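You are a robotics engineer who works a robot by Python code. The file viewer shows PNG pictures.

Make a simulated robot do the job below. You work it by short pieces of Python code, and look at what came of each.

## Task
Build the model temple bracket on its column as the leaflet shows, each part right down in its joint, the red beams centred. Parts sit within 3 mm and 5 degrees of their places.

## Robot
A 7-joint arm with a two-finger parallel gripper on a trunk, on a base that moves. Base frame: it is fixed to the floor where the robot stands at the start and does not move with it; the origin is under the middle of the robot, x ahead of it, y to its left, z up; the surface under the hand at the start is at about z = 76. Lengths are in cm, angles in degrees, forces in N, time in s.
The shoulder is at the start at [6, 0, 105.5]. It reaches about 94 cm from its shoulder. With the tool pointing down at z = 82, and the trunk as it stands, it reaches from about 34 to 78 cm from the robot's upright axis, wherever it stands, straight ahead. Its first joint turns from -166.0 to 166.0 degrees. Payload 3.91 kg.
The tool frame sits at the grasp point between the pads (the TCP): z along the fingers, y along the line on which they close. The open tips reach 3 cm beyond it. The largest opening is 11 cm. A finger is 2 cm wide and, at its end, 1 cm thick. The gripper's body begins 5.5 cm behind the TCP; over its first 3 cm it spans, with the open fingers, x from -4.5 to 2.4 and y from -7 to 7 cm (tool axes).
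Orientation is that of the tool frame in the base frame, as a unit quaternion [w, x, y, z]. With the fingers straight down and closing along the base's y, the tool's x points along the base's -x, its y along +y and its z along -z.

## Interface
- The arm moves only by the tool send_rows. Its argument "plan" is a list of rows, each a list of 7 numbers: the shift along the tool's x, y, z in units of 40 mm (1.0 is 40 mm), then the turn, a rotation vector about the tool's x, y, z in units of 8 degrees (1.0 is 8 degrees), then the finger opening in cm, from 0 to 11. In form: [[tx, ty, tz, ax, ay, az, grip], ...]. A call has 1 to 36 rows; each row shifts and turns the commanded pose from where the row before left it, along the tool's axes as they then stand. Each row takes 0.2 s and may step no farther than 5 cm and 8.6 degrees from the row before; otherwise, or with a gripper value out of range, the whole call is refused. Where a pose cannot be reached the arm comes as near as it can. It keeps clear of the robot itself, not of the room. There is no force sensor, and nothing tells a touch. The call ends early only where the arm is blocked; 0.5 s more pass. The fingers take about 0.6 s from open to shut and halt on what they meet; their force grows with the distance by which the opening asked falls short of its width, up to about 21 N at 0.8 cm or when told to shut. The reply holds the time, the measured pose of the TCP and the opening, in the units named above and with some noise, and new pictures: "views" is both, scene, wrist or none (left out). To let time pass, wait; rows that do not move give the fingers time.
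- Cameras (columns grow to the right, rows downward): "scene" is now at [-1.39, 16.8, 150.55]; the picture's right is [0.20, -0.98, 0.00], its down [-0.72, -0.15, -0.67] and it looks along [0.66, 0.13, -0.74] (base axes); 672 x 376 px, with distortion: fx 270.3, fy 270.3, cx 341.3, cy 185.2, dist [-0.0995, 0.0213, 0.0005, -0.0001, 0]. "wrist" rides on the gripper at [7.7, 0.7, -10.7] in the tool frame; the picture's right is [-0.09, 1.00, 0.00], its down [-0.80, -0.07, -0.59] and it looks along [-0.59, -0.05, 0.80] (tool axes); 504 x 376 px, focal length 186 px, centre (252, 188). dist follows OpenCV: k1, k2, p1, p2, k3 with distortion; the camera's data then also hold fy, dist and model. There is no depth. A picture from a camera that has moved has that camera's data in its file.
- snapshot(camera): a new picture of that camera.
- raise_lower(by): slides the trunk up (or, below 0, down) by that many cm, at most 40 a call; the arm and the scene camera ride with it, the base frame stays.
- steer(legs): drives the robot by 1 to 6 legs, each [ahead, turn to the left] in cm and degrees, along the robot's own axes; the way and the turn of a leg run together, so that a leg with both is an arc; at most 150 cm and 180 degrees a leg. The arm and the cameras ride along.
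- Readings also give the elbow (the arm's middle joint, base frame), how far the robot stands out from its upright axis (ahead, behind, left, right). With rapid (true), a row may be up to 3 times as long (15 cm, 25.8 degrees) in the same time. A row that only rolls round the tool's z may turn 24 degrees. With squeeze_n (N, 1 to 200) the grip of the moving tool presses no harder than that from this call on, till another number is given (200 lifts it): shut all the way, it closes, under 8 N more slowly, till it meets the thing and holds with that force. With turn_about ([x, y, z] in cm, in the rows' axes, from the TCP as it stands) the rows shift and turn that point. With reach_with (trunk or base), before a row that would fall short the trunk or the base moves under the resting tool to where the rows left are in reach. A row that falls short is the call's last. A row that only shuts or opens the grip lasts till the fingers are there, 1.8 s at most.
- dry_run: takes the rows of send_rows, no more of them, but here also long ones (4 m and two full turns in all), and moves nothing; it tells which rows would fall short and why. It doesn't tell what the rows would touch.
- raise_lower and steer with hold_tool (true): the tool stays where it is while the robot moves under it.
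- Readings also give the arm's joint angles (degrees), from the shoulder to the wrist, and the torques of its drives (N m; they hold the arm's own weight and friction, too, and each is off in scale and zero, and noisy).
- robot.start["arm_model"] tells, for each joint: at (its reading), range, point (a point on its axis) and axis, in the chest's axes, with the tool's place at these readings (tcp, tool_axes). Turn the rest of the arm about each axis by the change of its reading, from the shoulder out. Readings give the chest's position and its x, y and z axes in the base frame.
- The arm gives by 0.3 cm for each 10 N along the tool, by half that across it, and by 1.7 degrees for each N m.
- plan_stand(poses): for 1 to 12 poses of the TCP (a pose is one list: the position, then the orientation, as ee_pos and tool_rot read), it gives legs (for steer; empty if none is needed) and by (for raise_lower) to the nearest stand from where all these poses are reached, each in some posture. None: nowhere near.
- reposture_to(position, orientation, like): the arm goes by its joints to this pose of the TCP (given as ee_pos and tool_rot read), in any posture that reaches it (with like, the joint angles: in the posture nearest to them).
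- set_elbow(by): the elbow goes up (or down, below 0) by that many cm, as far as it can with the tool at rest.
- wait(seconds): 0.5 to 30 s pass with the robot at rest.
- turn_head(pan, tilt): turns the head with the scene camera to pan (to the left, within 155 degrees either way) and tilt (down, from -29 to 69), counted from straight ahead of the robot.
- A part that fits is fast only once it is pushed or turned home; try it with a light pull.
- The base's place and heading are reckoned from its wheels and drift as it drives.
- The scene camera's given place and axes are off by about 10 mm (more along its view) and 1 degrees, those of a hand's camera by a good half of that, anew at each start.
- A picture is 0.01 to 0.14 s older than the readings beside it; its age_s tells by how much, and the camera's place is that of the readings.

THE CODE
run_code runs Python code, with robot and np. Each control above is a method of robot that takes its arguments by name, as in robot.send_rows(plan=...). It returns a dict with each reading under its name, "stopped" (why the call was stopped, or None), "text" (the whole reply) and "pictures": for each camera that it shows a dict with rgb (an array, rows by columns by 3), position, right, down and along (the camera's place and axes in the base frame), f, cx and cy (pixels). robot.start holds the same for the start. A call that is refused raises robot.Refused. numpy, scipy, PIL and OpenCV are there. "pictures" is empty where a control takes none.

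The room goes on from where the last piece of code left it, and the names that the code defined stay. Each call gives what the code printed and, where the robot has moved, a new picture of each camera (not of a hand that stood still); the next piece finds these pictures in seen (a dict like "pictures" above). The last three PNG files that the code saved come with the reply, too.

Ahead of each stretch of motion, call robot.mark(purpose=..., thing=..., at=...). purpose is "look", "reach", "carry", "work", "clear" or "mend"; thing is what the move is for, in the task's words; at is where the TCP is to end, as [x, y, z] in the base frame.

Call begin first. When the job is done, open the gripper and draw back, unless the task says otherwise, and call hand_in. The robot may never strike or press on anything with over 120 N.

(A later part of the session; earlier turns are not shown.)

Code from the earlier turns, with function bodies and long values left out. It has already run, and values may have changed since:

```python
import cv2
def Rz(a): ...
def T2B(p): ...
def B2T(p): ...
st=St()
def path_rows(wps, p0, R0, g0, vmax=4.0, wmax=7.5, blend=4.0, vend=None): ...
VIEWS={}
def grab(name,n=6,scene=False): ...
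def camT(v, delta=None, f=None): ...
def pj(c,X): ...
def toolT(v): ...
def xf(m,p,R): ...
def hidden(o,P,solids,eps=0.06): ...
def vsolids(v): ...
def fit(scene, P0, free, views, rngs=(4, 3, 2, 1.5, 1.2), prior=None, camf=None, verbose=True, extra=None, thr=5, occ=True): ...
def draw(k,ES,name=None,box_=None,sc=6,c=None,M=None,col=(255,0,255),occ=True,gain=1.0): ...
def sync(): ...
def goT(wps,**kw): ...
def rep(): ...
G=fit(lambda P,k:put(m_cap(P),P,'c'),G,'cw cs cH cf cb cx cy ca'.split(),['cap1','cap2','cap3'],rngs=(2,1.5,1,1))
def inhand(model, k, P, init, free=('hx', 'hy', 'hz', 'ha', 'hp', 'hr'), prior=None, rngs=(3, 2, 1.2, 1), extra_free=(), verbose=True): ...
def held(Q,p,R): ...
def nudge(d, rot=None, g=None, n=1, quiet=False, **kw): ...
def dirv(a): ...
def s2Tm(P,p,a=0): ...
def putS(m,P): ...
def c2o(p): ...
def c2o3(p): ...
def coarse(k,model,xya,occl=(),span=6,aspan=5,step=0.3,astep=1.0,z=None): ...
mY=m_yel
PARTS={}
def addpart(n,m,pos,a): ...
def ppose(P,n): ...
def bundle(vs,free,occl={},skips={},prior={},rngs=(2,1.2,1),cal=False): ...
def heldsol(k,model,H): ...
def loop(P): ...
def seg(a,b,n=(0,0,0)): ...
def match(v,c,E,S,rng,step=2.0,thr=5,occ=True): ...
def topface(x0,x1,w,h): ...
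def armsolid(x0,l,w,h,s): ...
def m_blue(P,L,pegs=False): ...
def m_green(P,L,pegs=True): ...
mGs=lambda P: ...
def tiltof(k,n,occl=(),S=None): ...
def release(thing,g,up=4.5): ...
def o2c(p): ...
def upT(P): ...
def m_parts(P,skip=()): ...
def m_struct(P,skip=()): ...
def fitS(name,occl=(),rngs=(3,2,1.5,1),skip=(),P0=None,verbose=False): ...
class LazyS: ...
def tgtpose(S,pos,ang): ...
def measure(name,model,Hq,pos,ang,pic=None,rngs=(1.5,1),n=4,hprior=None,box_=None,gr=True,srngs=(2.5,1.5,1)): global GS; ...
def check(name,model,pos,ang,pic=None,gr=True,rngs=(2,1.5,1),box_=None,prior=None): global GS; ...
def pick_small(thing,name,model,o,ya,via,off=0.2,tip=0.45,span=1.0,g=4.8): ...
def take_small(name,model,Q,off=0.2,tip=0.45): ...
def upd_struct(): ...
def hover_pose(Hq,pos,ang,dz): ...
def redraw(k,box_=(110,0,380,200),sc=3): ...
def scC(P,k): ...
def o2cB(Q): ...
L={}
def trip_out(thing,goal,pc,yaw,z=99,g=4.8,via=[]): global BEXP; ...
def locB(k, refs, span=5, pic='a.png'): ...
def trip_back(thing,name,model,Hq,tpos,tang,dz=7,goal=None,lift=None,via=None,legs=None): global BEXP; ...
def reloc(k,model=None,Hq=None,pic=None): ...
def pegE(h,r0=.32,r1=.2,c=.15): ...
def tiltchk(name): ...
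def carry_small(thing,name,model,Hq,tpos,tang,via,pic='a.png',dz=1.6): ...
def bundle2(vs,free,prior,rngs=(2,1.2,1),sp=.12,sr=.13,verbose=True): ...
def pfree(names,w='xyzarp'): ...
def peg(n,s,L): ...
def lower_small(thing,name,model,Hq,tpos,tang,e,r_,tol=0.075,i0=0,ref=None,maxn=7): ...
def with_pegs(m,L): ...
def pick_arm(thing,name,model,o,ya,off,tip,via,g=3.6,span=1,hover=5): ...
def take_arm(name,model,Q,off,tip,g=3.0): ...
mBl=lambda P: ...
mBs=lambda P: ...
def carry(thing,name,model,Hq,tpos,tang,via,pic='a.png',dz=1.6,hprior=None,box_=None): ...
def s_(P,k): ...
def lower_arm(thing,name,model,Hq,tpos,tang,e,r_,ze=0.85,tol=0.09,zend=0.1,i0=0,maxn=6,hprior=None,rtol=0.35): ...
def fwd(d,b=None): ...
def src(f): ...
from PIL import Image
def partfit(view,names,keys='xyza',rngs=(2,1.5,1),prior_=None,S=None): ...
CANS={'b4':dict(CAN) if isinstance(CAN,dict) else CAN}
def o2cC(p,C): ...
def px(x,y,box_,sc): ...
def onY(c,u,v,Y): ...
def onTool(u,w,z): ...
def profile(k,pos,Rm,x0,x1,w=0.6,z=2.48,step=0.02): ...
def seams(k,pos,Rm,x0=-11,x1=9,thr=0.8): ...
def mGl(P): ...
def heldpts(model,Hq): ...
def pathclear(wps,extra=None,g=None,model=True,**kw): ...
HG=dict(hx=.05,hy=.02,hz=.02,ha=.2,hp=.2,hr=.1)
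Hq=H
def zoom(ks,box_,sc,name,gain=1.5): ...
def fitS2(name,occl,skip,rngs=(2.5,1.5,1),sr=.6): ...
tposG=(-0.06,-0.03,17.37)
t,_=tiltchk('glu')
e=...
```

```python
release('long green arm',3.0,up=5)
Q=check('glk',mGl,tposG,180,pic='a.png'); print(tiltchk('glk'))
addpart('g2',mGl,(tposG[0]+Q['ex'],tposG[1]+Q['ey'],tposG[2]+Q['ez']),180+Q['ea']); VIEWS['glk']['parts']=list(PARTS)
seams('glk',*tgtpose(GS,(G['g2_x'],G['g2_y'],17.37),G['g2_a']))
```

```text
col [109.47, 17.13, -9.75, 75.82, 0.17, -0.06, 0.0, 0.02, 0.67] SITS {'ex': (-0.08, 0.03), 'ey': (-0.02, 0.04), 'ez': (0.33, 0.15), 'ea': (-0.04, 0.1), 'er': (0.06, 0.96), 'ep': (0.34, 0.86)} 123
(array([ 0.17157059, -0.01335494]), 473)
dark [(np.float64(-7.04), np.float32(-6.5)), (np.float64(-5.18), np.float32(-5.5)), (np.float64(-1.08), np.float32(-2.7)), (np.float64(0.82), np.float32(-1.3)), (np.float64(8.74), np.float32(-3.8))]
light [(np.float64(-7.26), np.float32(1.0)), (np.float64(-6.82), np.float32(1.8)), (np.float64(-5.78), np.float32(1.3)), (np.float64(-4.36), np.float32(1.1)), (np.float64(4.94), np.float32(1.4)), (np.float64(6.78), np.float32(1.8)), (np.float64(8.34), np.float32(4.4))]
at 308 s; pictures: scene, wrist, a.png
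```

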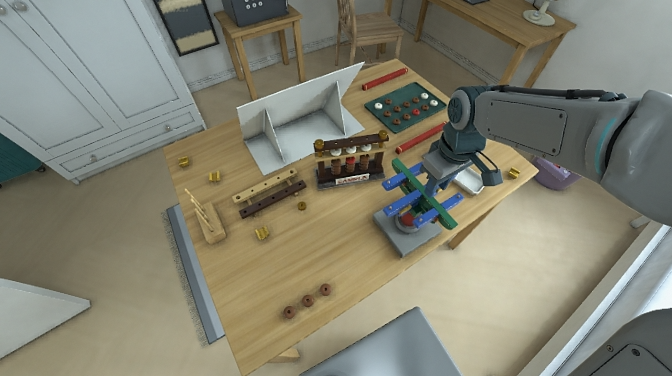

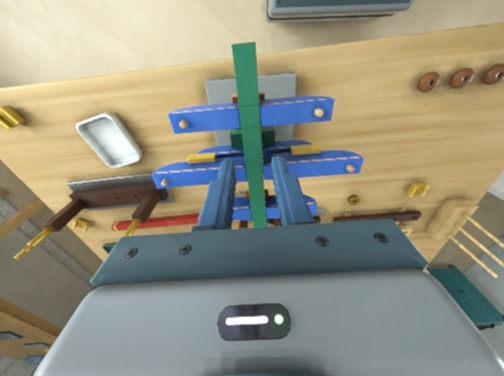

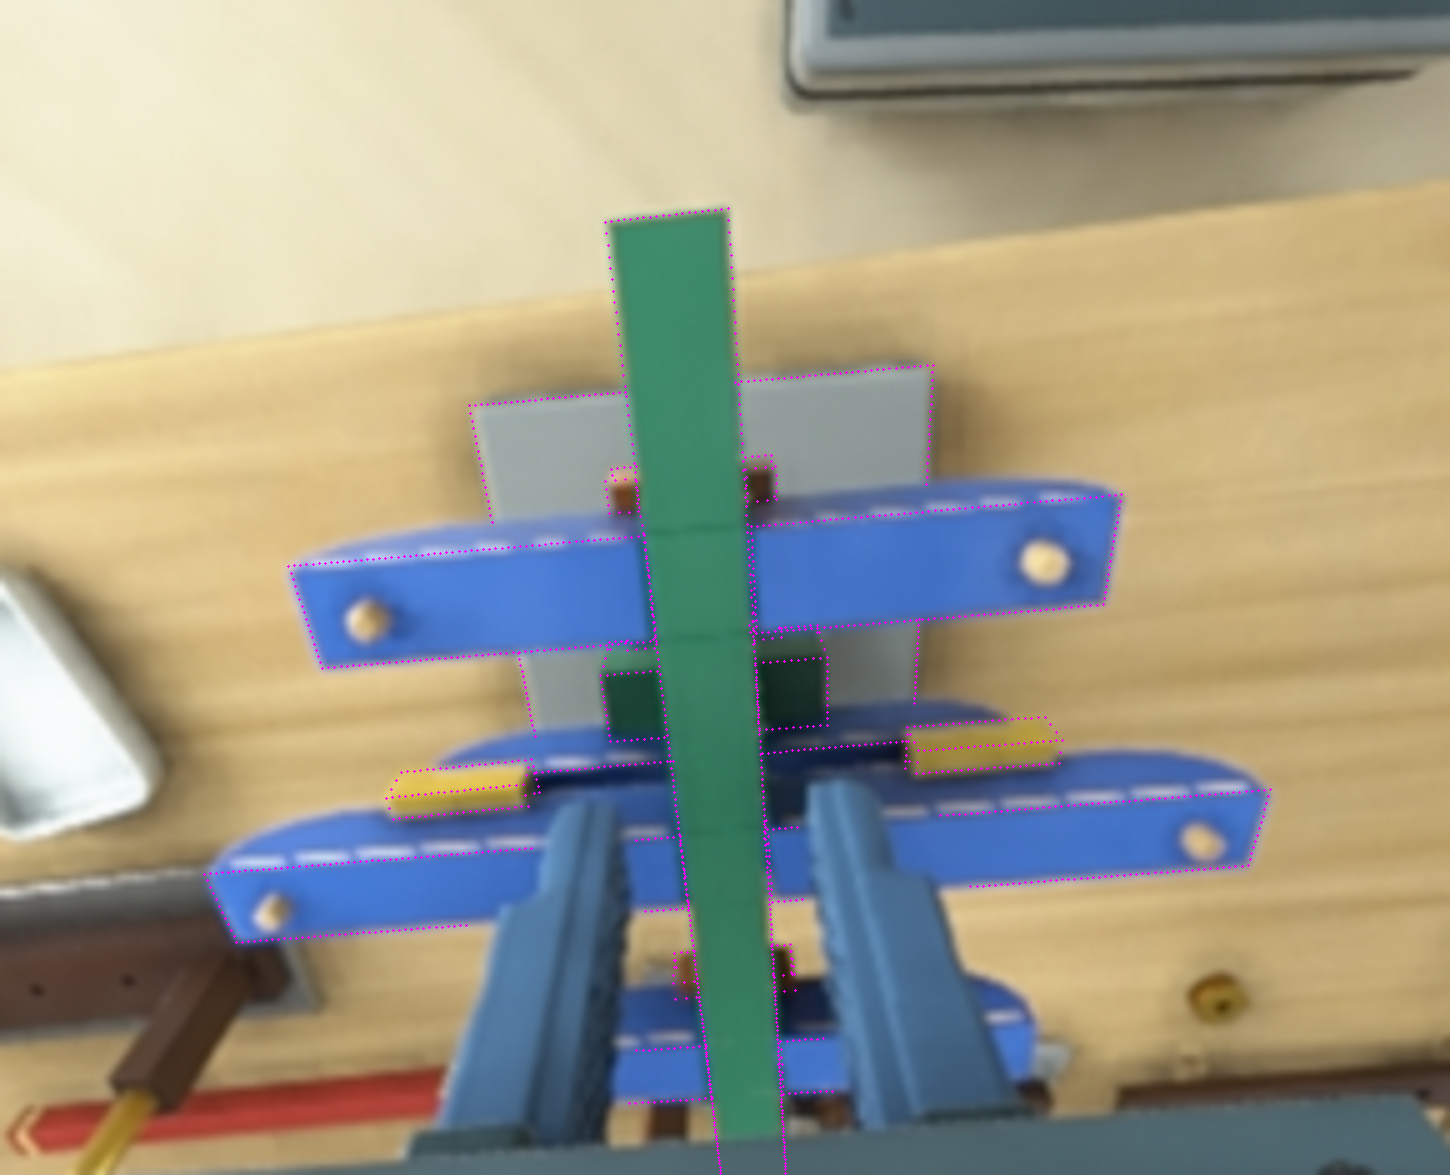

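```python
G.update(g2_x=-0.04,g2_y=-0.05,g2_z=17.37,g2_a=180.0,Lgl=22.55)
def pegfit(k,n,s,Lk,S=None,P=None,pic=False):
    v=VIEWS[k]; c=camT(v); S=S or v['S']; P=P or G
    pp,Rp=ppose(P,n); pu,Ru=upT(S); ps,Rs=s2Tm(S,[0,0,0])
    W=lambda X:((X@Rp.T+pp)@Ru.T+pu)@Rs.T+ps
    x0=s*(G[Lk]/2-1.28); u0=pj(c,W(np.array([[x0,0,2.48+.4]])))[0]
    if not(8<u0[0]<496 and 8<u0[1]<222): return None
    if hidden(c['t'],W(np.array([[x0+a,b,2.5+h] for a in(-.4,.4) for b in(-.4,.4) for h in(0,.8)])),vsolids(v)+list(v.get('occ',()))).any(): return None
    r=13; ui,vi=int(u0[0]),int(u0[1]); x0_,y0_=max(0,ui-r),max(0,vi-r); im=v['rgb'][y0_:vi+r+1,x0_:ui+r+1].astype(float)
    def sil(dx,dy,h=0.8,rad=.32):
        a=np.linspace(0,2*np.pi,24); X=np.array([[x0+dx+rr*np.cos(t),dy+rr*np.sin(t),2.48+z] for t in a for rr,z in((rad,0),(rad,h-.15),(rad-.12,h))])
        u=(pj(c,W(X))-[x0_,y0_]+.5)*8-.5; m=np.zeros((im.shape[0]*8,im.shape[1]*8),np.uint8); cv2.fillConvexPoly(m,cv2.convexHull(np.round(u*16).astype(np.int32)),255,cv2.LINE_AA,4)
        return cv2.resize(m.astype(np.float32)/255,im.shape[1::-1],interpolation=cv2.INTER_AREA)
    f=np.clip(((im[...,0]-im[...,2])/(im.sum(-1)+30)+0.28)/0.36,0,1)
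    reg=cv2.dilate((sil(0,0)>.3).astype(np.uint8),np.ones((5,5),np.uint8))>0
    top=np.zeros(im.shape[:2],np.uint8); cv2.fillConvexPoly(top,cv2.convexHull(np.round(pj(c,W(np.array([[x0+a,b,2.48] for a in(-1.1,1.1) for b in(-.8,.8)])))-[x0_,y0_]).astype(np.int32)),1)
    reg&=(top>0)|(sil(0,0)>.5)
    from scipy.optimize import least_squares
    def res(x):
        m=cv2.GaussianBlur(sil(x[0],x[1]),(0,0),0.9); A=np.c_[m[reg],np.ones(reg.sum())]; return A@np.linalg.lstsq(A,f[reg],rcond=None)[0]-f[reg]
    o=least_squares(lambda x:res(x-1),[1,1],diff_step=0.02); d=o.x-1
    X=np.array([x0+d[0],d[1],0])@Rp.T+pp
    return d.round(2),X[:2].round(2),(u0).round(0)
for k in['b3k','b4h','b4m','b4k','glm','glr','glv','glk']:
    for n,Lk in(('b2','Ll'),('b3','Ls'),('b4','Ls')):
        if n not in VIEWS[k].get('parts',PARTS): continue
        for s in(1,-1):
            o=pegfit(k,n,s,Lk)
            if o is not None: print(k,n,s,*o)
```

```text
b3k b3 1 [0.08 0.04] [-6.05  6.  ] [255. 186.]
b3k b3 -1 [-0.01 -0.01] [-6.08 -6.08] [244.  49.]
b4h b2 1 [-0.04  0.03] [-0.1   9.96] [338. 202.]
b4h b3 1 [0.04 0.12] [-6.13  5.96] [398. 169.]
b4h b3 -1 [0.03 0.02] [-6.1  -6.04] [458.  28.]
b4m b3 1 [0.09 0.13] [-6.14  6.01] [388. 193.]
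b4m b3 -1 [0.02 0.04] [-6.12 -6.06] [469.  16.]
b4k b3 1 [0.08 0.13] [-6.14  6.  ] [368. 178.]
b4k b3 -1 [0.02 0.02] [-6.1  -6.05] [417.  31.]
b4k b4 1 [ 0.13 -0.06] [6.05 6.04] [255. 186.]
b4k b4 -1 [0.02 0.01] [ 5.88 -6.06] [244.  49.]
glm b2 1 [-0.06  0.12] [-0.19  9.94] [156. 199.]
glm b2 -1 [-0.08  0.1 ] [ -0.18 -10.22] [359. 183.]
glm b4 1 [0.06 0.02] [5.97 5.98] [176. 138.]
glm b4 -1 [0.01 0.04] [ 5.86 -6.07] [326. 125.]
glr b2 1 [-0.01  0.1 ] [-0.16  9.99] [148. 206.]
glr b2 -1 [-0.02  0.09] [ -0.17 -10.16] [368. 191.]
glr b4 1 [0.06 0.04] [5.95 5.97] [168. 142.]
glr b4 -1 [0.01 0.03] [ 5.86 -6.07] [334. 129.]
glv b2 1 [-0.02  0.07] [-0.14  9.98] [142. 216.]
glv b2 -1 [-0.04  0.11] [ -0.19 -10.18] [377. 200.]
glv b4 1 [0.02 0.04] [5.95 5.94] [162. 148.]
glv b4 -1 [-0.03 -0.  ] [ 5.89 -6.1 ] [341. 134.]
glk b2 1 [-0.03  0.03] [-0.09  9.97] [164. 183.]
glk b2 -1 [0.03 0.06] [ -0.14 -10.11] [351. 168.]
glk b4 1 [0.04 0.04] [5.95 5.95] [183. 124.]
glk b4 -1 [-0.  0.] [ 5.89 -6.08] [319. 112.]
at 308 s; pictures: none, as the robot has not moved
```

```python
def pegdraw(k,n,s,Lk,h=0.8,rad=.32,d=(0,0),sc=16,r=12):
    v=VIEWS[k]; c=camT(v); S=v['S']; pp,Rp=ppose(G,n); pu,Ru=upT(S); ps,Rs=s2Tm(S,[0,0,0])
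    W=lambda X:((X@Rp.T+pp)@Ru.T+pu)@Rs.T+ps
    x0=s*(G[Lk]/2-1.28); u0=pj(c,W(np.array([[x0,0,2.9]])))[0]; x0_,y0_=int(u0[0])-r,max(0,int(u0[1])-r)
    im=np.array(Image.fromarray(np.clip(v['rgb'][y0_:y0_+2*r,x0_:x0_+2*r],0,255).astype(np.uint8)).resize((2*r*sc,2*r*sc),Image.BICUBIC))
    for z,col in((0,(255,0,255)),(h,(255,0,0))):
        for a in pj(c,W(np.array([[x0+d[0]+rad*np.cos(t),d[1]+rad*np.sin(t),2.48+z] for t in np.linspace(0,2*np.pi,24)]))):
            cv2.circle(im,(int((a[0]-x0_+.5)*sc),int((a[1]-y0_+.5)*sc)),2,col,-1)
    for e in topface(s*1,s*G[Lk]/2,G['aw']/2,2.48):
        for a in pj(c,W(np.linspace(e[0],e[1],80))): cv2.circle(im,(int((a[0]-x0_+.5)*sc),int((a[1]-y0_+.5)*sc)),1,(0,255,0),-1)
    return im
ims=[pegdraw(*a) for a in[('glv','b2',-1,'Ll'),('glv','b4',-1,'Ls'),('glv','b4',1,'Ls'),('b4m','b3',-1,'Ls'),('b4k','b4',-1,'Ls'),('b4k','b3',-1,'Ls'),('b4k','b3',1,'Ls'),('b4k','b4',1,'Ls'),('glk','b2',1,'Ll')]]
Image.fromarray(np.vstack([np.hstack(ims[i:i+3]) for i in(0,3,6)])).save('a.png')
```

```text
at 308 s; pictures: a.png
```

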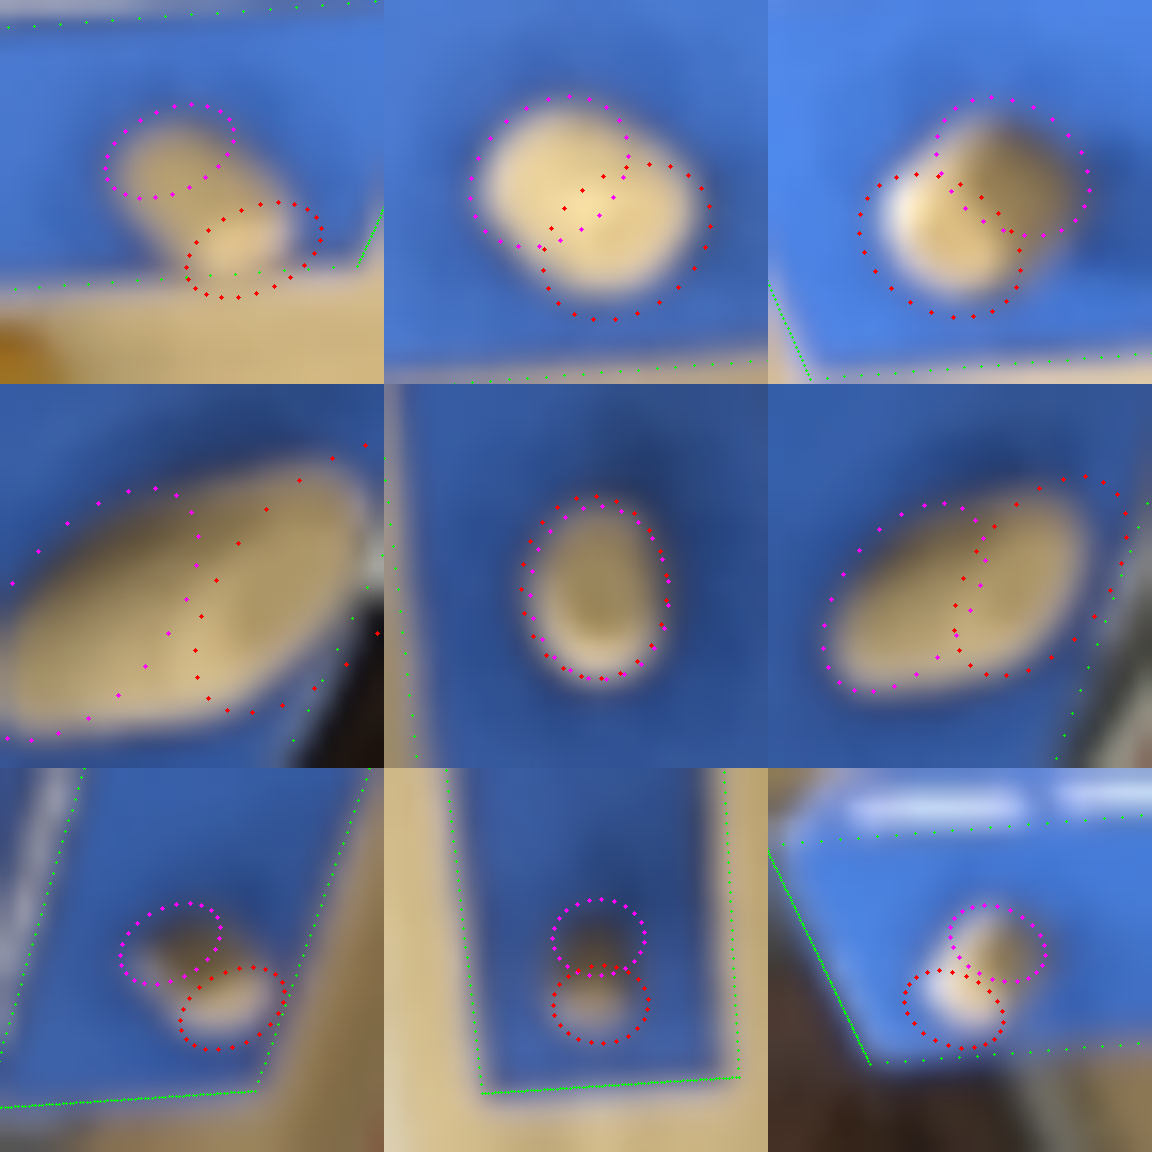

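```python
sync()
o=c2o(L['Y1']); print(o)
gp=np.array([o[0],o[1],G['zt']+.58+2.95])+0.2*dirv(o[2])
p0=B2T(st.p)
w=[(np.r_[p0[:2]+[-6,-14],102.5],None,4.8),(gp+[0,0,12],o[2],4.8),(gp+[0,0,4.5],None,None),(gp,None,None)]
pathclear(w,blend=4); goT(w,blend=4,dry=True)
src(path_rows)
```

```text
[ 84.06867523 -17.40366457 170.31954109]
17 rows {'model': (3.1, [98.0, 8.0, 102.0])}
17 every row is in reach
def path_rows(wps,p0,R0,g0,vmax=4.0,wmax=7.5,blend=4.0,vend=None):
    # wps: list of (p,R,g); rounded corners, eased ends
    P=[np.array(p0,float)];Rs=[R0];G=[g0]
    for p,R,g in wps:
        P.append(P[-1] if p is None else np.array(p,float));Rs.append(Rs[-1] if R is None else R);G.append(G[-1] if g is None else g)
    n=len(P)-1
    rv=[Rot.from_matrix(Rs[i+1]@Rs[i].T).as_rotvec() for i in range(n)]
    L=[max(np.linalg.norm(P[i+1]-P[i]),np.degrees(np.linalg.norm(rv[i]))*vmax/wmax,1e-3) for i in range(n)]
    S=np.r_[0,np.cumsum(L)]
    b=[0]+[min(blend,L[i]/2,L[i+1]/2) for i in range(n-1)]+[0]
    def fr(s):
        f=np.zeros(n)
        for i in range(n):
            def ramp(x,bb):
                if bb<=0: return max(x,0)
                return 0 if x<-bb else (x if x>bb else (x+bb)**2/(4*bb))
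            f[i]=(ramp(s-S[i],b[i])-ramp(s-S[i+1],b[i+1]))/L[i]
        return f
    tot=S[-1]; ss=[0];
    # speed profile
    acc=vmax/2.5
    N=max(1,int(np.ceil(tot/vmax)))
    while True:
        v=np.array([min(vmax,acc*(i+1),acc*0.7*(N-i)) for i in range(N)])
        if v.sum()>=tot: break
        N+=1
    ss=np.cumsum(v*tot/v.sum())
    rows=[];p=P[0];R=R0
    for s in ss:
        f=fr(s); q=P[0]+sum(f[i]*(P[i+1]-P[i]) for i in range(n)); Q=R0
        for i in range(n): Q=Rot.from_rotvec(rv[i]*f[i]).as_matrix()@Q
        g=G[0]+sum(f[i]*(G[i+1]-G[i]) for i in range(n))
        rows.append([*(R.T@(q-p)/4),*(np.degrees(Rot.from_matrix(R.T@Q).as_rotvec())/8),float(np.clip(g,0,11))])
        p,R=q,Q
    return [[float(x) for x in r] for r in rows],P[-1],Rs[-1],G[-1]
at 308 s; pictures: scene, wrist
```

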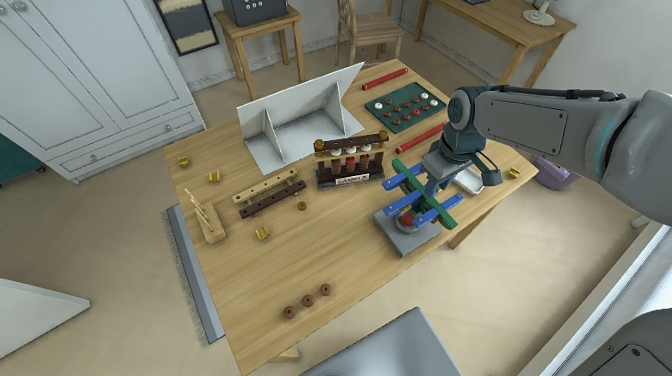

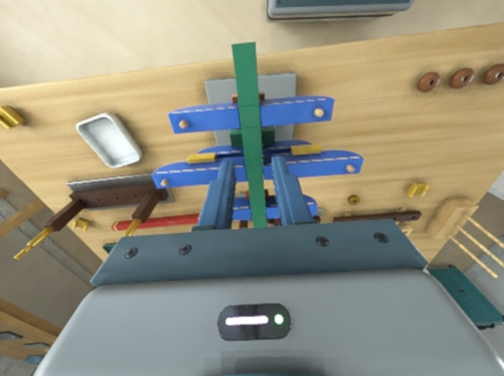

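```python
x=coarse('glk',mY(G),tuple(o),span=2,aspan=6,step=.2,astep=2); o=np.array(x)
Q=pick_small('yellow block','ya',mY,o,o[2],via=[(np.r_[p0[:2]+[-6,-14],102.5],None,4.8)],tip=.58,span=1.4)
```

```text
coarse [  5.91  84.27 -17.4  172.32]
t 311.2 T [ 83.74 -17.43  83.69] yaw 172.21 tilt [-0.13 -0.24] err [-0.33 -0.05 -0.04] grip 4.73 J [-87.0, 57.1, 27.2, 77.6, -28.8, 52.0, 26.4] tq [-0.95, -24.08, 2.84, -6.4, -0.16, -0.07, -0.05]
coarse [  9.45  84.27 -17.4  168.32]
ox=84.126(0.03) oy=-17.395(0.01) oa=170.300(0.61) oz=75.640(0.08)
   {'yaa': (85, 0.21)}
at 311 s; pictures: scene, wrist, a.png
```

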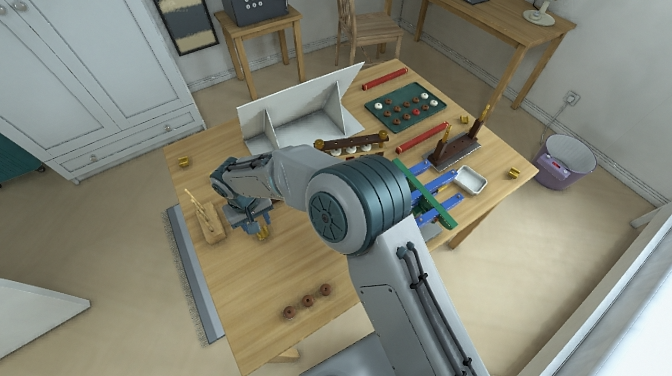

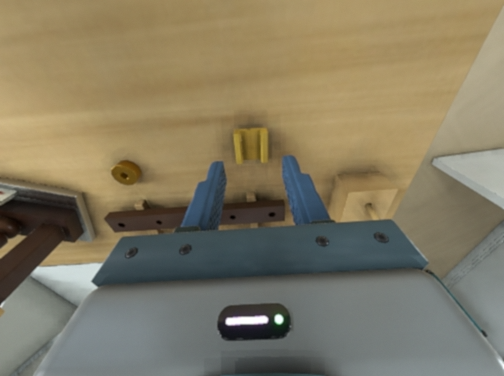

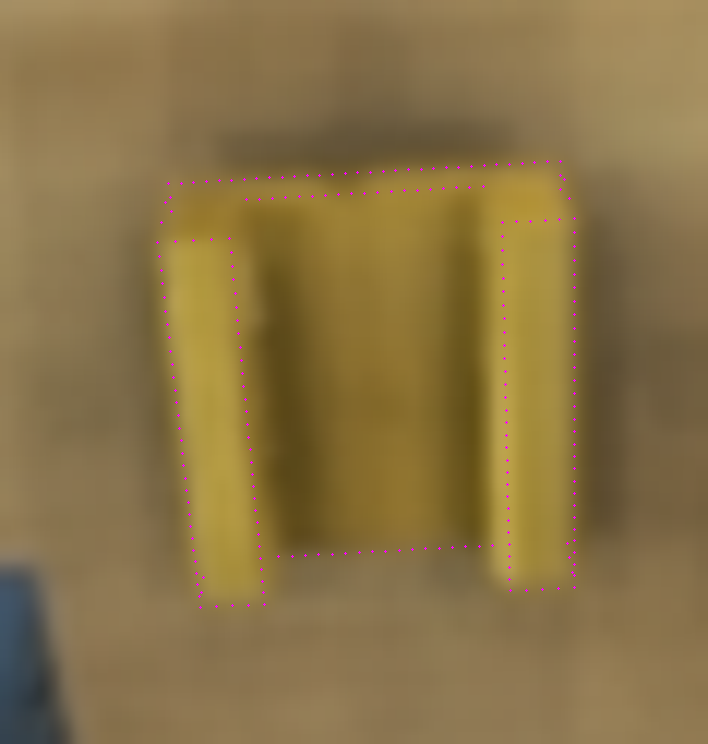

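```python
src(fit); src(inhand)
def o_of(C,l): return np.r_[Rz(C['a'])[:2,:2]@l[:2]+C['t'],l[2]+C['a']]
items={'yaa':(Q['ox'],Q['oy'],Q['oa']),'b4a':tuple(o_of(CANS['b4'],L['Y8'])),'c0':tuple(o_of({'a':-2.5,'t':np.array([3.96,4.87])},L['Y4']))}
VIEWS['b4a2']=VIEWS['b4a']; items['b4a2']=tuple(o_of(CANS['b4'],L['Y7']))
P0=dict(G); free=[]; pr={}
for k,x in items.items():
    x=coarse(k,mY(G),x,span=.6,aspan=4,step=.1,astep=1)
    P0.update({k+'x':x[0],k+'y':x[1],k+'a':x[2],k+'z':75.7}); free+=[k+f for f in'xyaz']; pr[k+'z']=.08
def scn(P,k): return xf(mY(P),np.array([P[k+'x'],P[k+'y'],P[k+'z']]),Rz(P[k+'a']))
Qy=fit(scn,P0,free+['yl','yw','ys','yh','yf','yb'],list(items),rngs=(2,1.5,1),prior={**pr,'yh':.1,'yf':.1,'yb':.1})
ims=[draw(k,scn(Qy,k)) for k in items]
ims=[np.array(Image.fromarray(i).resize((int(i.shape[1]*560/i.shape[0]),560))) for i in ims]
W=max(ims[0].shape[1]+ims[1].shape[1],ims[2].shape[1]+ims[3].shape[1])
rows=[np.hstack(ims[:2]),np.hstack(ims[2:])]; rows=[np.pad(r,((0,0),(0,W-r.shape[1]),(0,0))) for r in rows]
Image.fromarray(np.vstack(rows)).save('a.png')
```

```text
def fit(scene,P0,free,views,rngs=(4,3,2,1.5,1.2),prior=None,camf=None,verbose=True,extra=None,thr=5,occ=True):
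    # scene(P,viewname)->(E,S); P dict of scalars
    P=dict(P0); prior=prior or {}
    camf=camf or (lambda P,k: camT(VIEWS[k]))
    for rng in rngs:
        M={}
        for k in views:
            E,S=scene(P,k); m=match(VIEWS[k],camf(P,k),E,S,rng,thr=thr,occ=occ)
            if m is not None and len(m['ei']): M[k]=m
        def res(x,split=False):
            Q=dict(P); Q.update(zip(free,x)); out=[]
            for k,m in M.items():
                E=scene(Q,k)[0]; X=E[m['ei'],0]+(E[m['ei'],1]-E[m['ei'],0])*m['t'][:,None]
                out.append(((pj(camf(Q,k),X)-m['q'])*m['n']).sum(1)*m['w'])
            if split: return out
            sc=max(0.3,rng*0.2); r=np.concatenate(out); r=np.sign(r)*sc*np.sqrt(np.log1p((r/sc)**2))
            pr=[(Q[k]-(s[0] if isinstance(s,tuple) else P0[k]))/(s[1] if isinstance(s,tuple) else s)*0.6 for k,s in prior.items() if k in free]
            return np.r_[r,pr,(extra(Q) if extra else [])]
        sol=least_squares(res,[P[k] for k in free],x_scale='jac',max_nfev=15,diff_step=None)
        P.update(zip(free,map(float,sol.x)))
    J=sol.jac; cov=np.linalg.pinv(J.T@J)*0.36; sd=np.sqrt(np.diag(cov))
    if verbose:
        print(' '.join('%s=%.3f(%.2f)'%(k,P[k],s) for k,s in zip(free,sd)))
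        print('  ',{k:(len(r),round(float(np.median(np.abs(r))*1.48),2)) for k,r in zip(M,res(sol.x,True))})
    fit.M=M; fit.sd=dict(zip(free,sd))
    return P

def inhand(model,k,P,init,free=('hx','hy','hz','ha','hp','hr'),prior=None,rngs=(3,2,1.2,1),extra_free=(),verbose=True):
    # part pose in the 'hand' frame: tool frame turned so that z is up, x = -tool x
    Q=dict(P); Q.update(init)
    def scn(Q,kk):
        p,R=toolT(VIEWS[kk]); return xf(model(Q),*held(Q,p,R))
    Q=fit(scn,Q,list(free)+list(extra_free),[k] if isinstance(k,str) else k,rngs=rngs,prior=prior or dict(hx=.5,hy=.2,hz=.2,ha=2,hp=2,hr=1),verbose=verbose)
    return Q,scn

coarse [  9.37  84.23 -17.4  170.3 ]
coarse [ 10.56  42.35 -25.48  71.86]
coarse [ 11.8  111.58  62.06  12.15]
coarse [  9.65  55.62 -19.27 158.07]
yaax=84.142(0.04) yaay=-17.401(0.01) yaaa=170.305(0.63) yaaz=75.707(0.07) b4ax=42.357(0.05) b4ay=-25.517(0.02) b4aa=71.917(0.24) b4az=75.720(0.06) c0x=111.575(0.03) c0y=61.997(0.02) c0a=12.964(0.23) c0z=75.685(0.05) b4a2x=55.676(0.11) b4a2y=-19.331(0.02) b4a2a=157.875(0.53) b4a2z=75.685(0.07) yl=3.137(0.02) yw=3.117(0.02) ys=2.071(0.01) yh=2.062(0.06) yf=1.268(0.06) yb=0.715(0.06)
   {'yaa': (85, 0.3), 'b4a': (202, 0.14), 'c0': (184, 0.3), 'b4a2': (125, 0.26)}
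at 311 s; pictures: a.png
```

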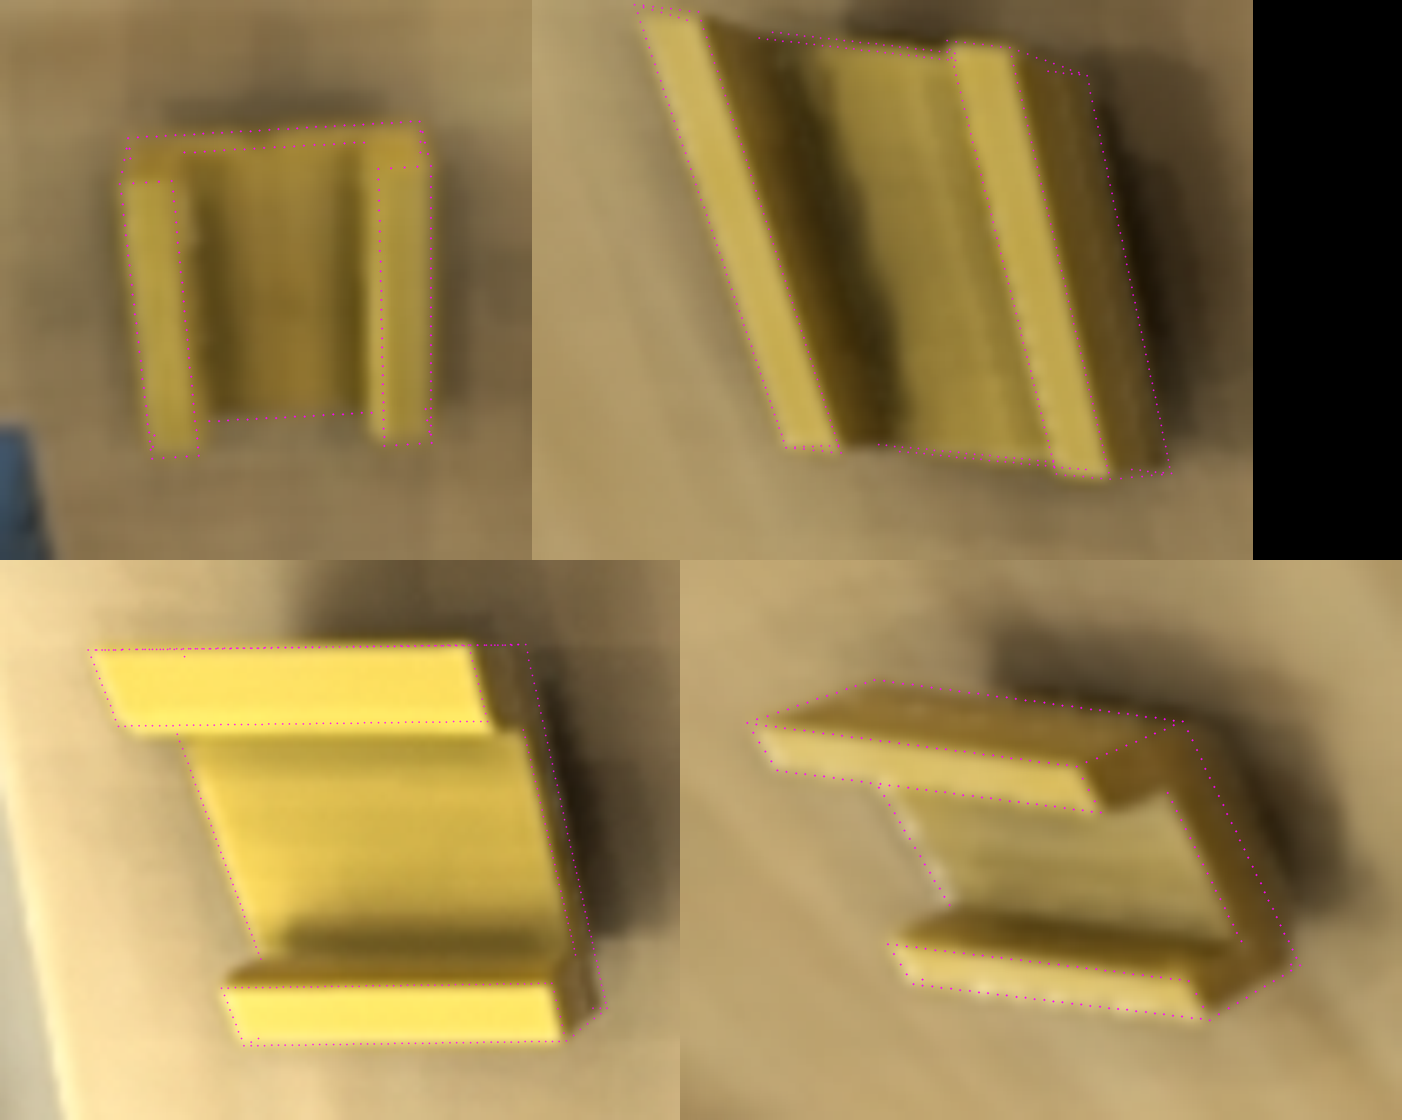

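```python
G.update(yl=3.12,yw=3.12,ys=2.06,yf=1.25,yb=.73)
Q.update(ox=Qy['yaax'],oy=Qy['yaay'])
Hq=take_small('ya',mY,Q,off=.2,tip=.58); print(Hq)
```

```text
t 313.4 T [ 84.21 -17.25  79.43] yaw 170.27 tilt [-0.26  0.1 ] err [0.26 0.11 0.2 ] grip 3.03 J [-88.1, 60.5, 24.9, 78.2, -29.8, 47.5, 29.1] tq [-0.94, -24.02, 2.86, -5.72, -0.18, -0.03, -0.03]
hx=0.148(0.04) hy=-0.068(0.02) hz=-3.722(0.07) ha=0.105(0.40) hp=0.019(0.29) hr=0.077(0.29)
   {'yac': (75, 0.26)}
{'hx': 0.14816906197192295, 'hy': 0.01, 'hz': -3.722036733563954, 'ha': 0.0, 'hp': 0, 'hr': 0}
at 313 s; pictures: scene, wrist, b.png
```

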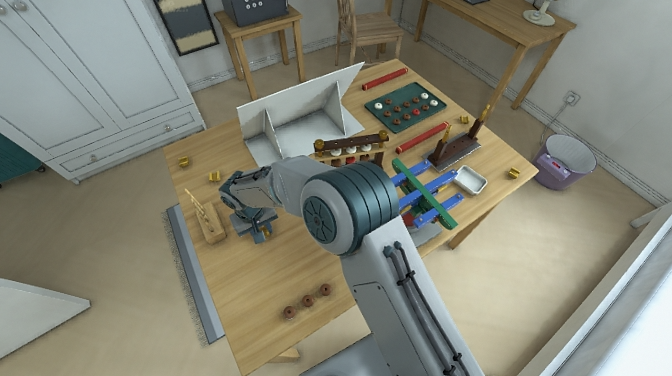

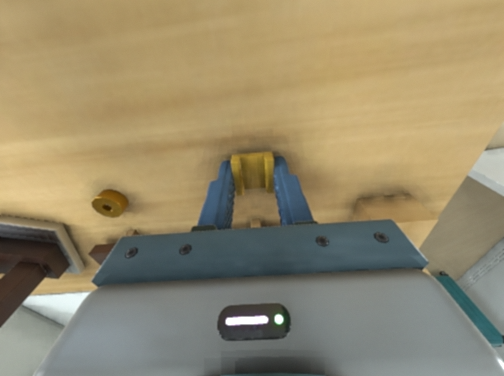

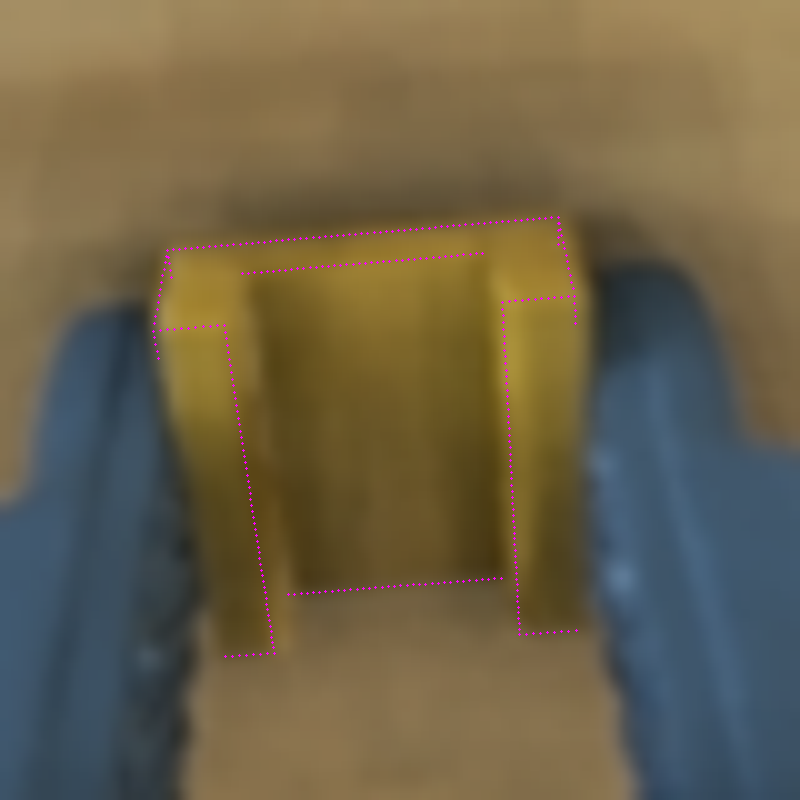

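```python
PEGD={'b2':10.03,'b3':5.99,'b4':5.99}
def pegpos(n,s,P=None):
    p,R=ppose(P or G,n); q=p+R@np.array([s*PEGD[n],0,G['ah']-0.02]); return q
def yang(n,s): return G[n+'_a']+(0 if s>0 else 180)
def look_peg(k,n,s,Hq,pic='a.png',model=mY):
    v=VIEWS[k]; p,R=toolT(v); occl=xf(model(G),*held(Hq,p,R))[1]; v['occ']=occl; v['parts']=list(PARTS)
    S=fitS(k,occl,rngs=(4,2.5,1.5,1)); v['S']=S; G.update({f:S[f] for f in('px','py','pa','wx','wy','wa')})
    print('col',[round(S[f],2) for f in('px','py','pa','zt','sr','sp','wx','wy','wa')],len(fit.M[k]['ei']))
    partfit(k,[m for m in('b2','b3','b4','g2')],'xya',S=S)
    Lk='Ll' if n=='b2' else 'Ls'; print('peg seen',pegfit(k,n,s,Lk),'model',pegpos(n,s).round(2))
    if pic: draw(k,(putS(m_struct(S),S)[0],putS(m_struct(S),S)[1]+occl),pic,(80,0,430,235),4)
    Image.fromarray(pegdraw(k,n,s,Lk,h=.7,rad=.3,d=(s*(PEGD[n]-G[Lk]/2+1.28),0),sc=20,r=16)).save('b.png')
def yel_hover(name,n,s,Hq,via,dz=6.0,dry=False):
    tp,tR=hover_pose(Hq,pegpos(n,s),yang(n,s),dz); w=via+[(tp,tR,None)]
    if dry: pathclear(w,heldpts(mY,Hq),blend=6); goT(w,blend=6,dry=True); return
    robot.mark(purpose='carry',thing='yellow block',at=list(T2B(tp-[0,0,dz])))
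    r=goT(w,blend=6); assert not r['stopped']
    grab(name); look_peg(name,n,s,Hq)
p0=B2T(st.p); via=[(p0+[0,0,10],None,None),(c2o3([90,-5,104]),225,None)]
yel_hover('yah','b2',-1,Hq,via,dry=True)
yel_hover('yah','b2',-1,Hq,via)
```

```text
17 rows {}
17 every row is in reach
t 317.2 T [107.95   7.45 105.33] yaw -99.55 tilt [-0.12  0.05] err [0.25 0.06 0.11] grip 3.03 J [-20.1, 25.1, 62.6, 107.8, -25.2, 62.3, -90.5] tq [-1.22, -11.73, 2.22, -7.59, -0.29, 0.05, 0.04]
col [109.5, 17.03, -9.83, 75.79, 0.34, -0.0, 0.0, 0.01, 0.62] 667
b2 {'x': (-0.08, 0.01), 'y': (-0.07, 0.01), 'a': (90.02, 0.14)} 139
b3 {'x': (-6.02, 0.01), 'y': (-0.08, 0.01), 'a': (89.89, 0.17)} 74
b4 {'x': (5.89, 0.03), 'y': (-0.11, 0.01), 'a': (90.33, 0.36)} 57
g2 {'x': (-0.08, 0.02), 'y': (-0.03, 0.01), 'a': (180.02, 0.09)} 73
peg seen (array([0.06, 0.01]), array([ -0.1 , -10.08]), array([252., 143.])) model [ -0.08 -10.1   19.8 ]
at 317 s; pictures: scene, wrist, a.png, b.png
```

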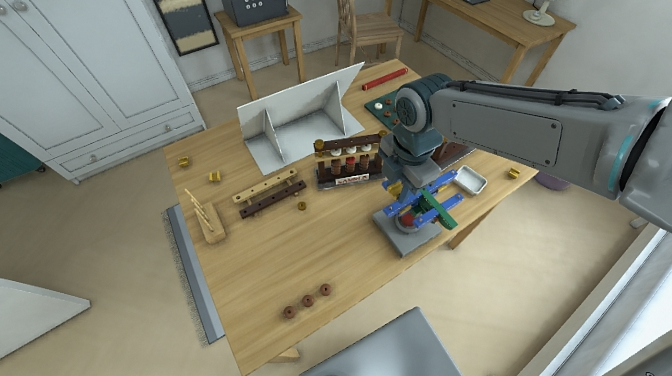

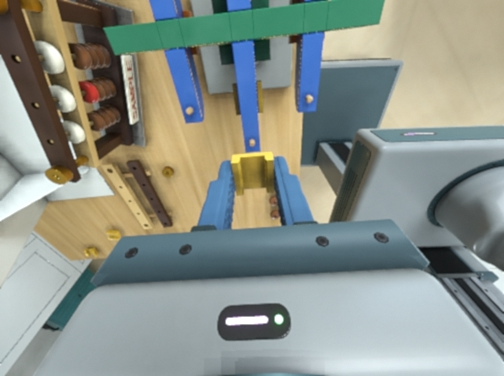

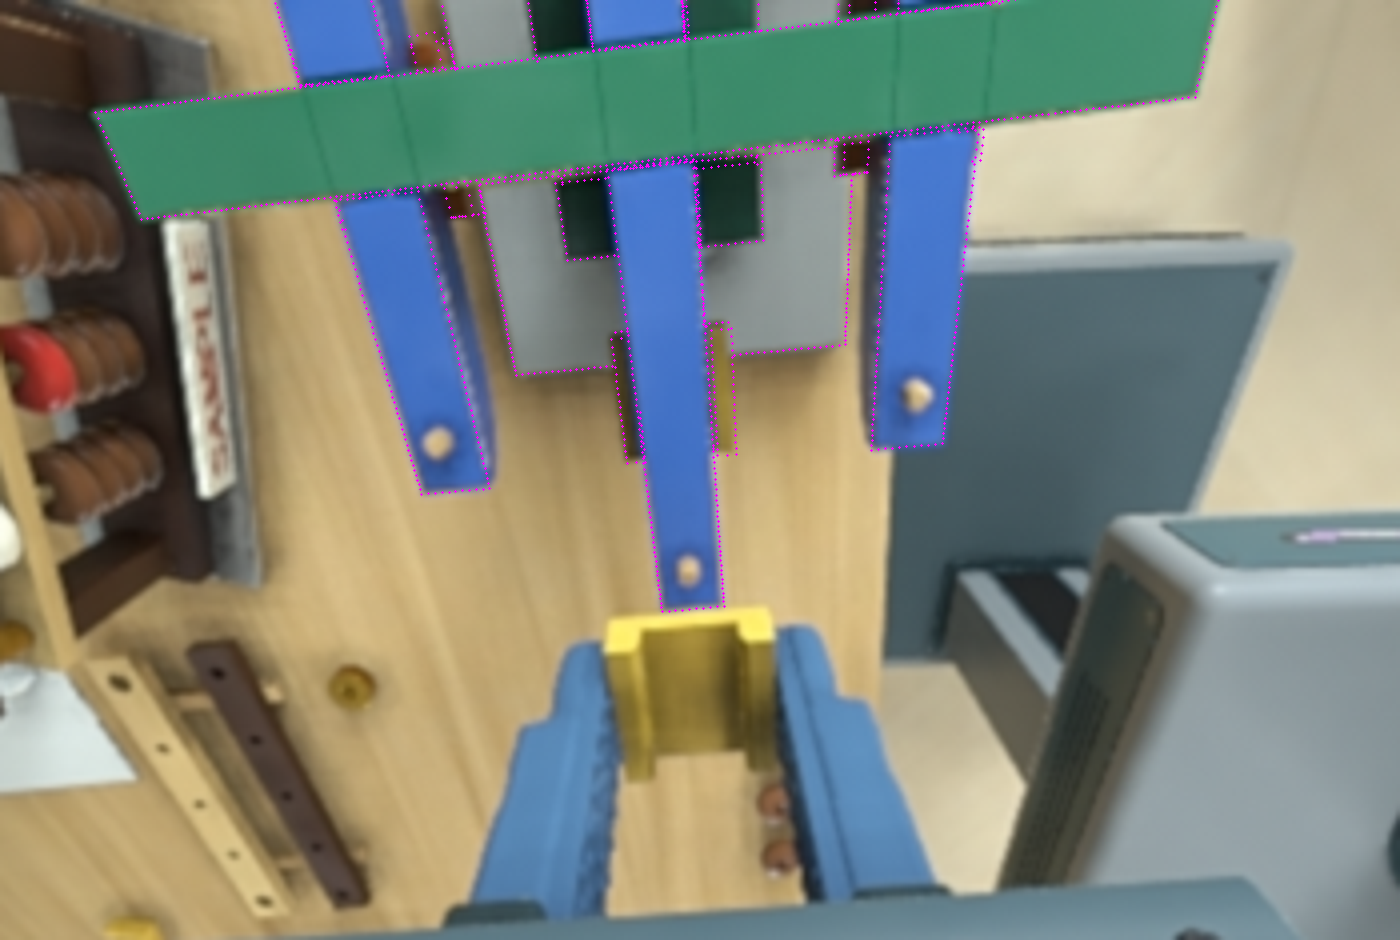

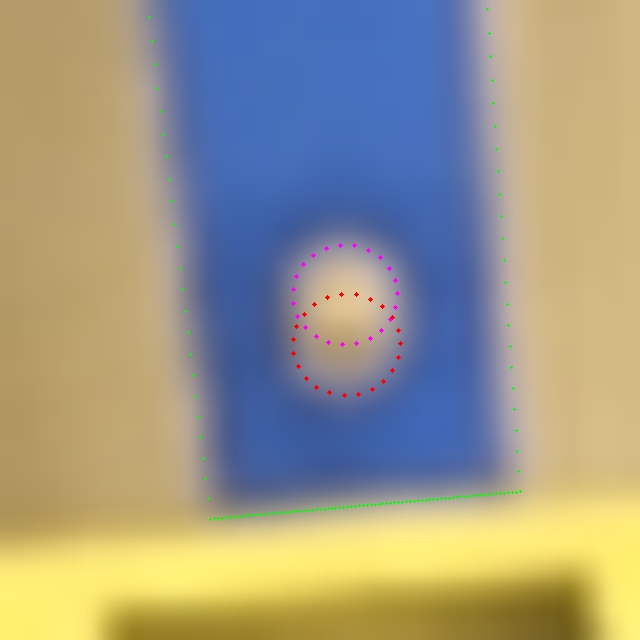

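```python
fr,pr=pfree(['b2','b3','b4','g2'],'xya')
Qb,scn=bundle2(['glk','yah'],fr,pr)
for f in fr: G[f]=Qb[f]
def yel_near(name,n,s,Hq,dz=1.55,pic='a.png'):
    sync(); tpos=pegpos(n,s); tang=yang(n,s)
    tp,tR=hover_pose(Hq,tpos,tang,dz)
    robot.mark(purpose='carry',thing='yellow block',at=list(T2B(tp-[0,0,dz])))
    d=tp-B2T(st.p); w=[(tp+[0,0,1.5],tR,None)] if np.hypot(*d[:2])>0.8 else []
    r=goT(w+[(tp,tR,None)],vmax=2,blend=1.5,quiet=True); assert not r['stopped']
    return measure(name,mY,Hq,tpos,tang,pic,srngs=(4,2.5,1.5,1))
H,e,r_=yel_near('yam','b2',-1,Hq)
v=VIEWS['yam']; p,R=toolT(v); draw('yam',xf(mY(G),*held(H,p,R)),'b.png',(215,130,295,210),10)
```

```text
b2 x=-0.02(0.01) y=-0.09(0.01) a=90.05(0.10)
  b3 x=-5.97(0.02) y=-0.10(0.02) a=89.99(0.19)
  b4 x=5.98(0.01) y=-0.11(0.01) a=89.78(0.12)
  g2 x=-0.03(0.01) y=-0.06(0.01) a=179.93(0.10)
{}
{'glk': [75.83, 0.03, -0.11, 0.61], 'yah': [75.79, 0.16, -0.16, 0.6]}
 hand [0.13, 0.01, -3.71, -0.03, 0.29, -0.02] 73 | col [109.4, 17.0, -9.65, 75.89, 0.2, -0.16, -0.01, 0.02, 0.52] 593 
   ERR [0.02 0.04 1.52] rot [-0.    0.19 -0.08] tq [-0.97, -13.59, 3.29, -6.74]
at 319 s; pictures: scene, wrist, a.png, b.png
```

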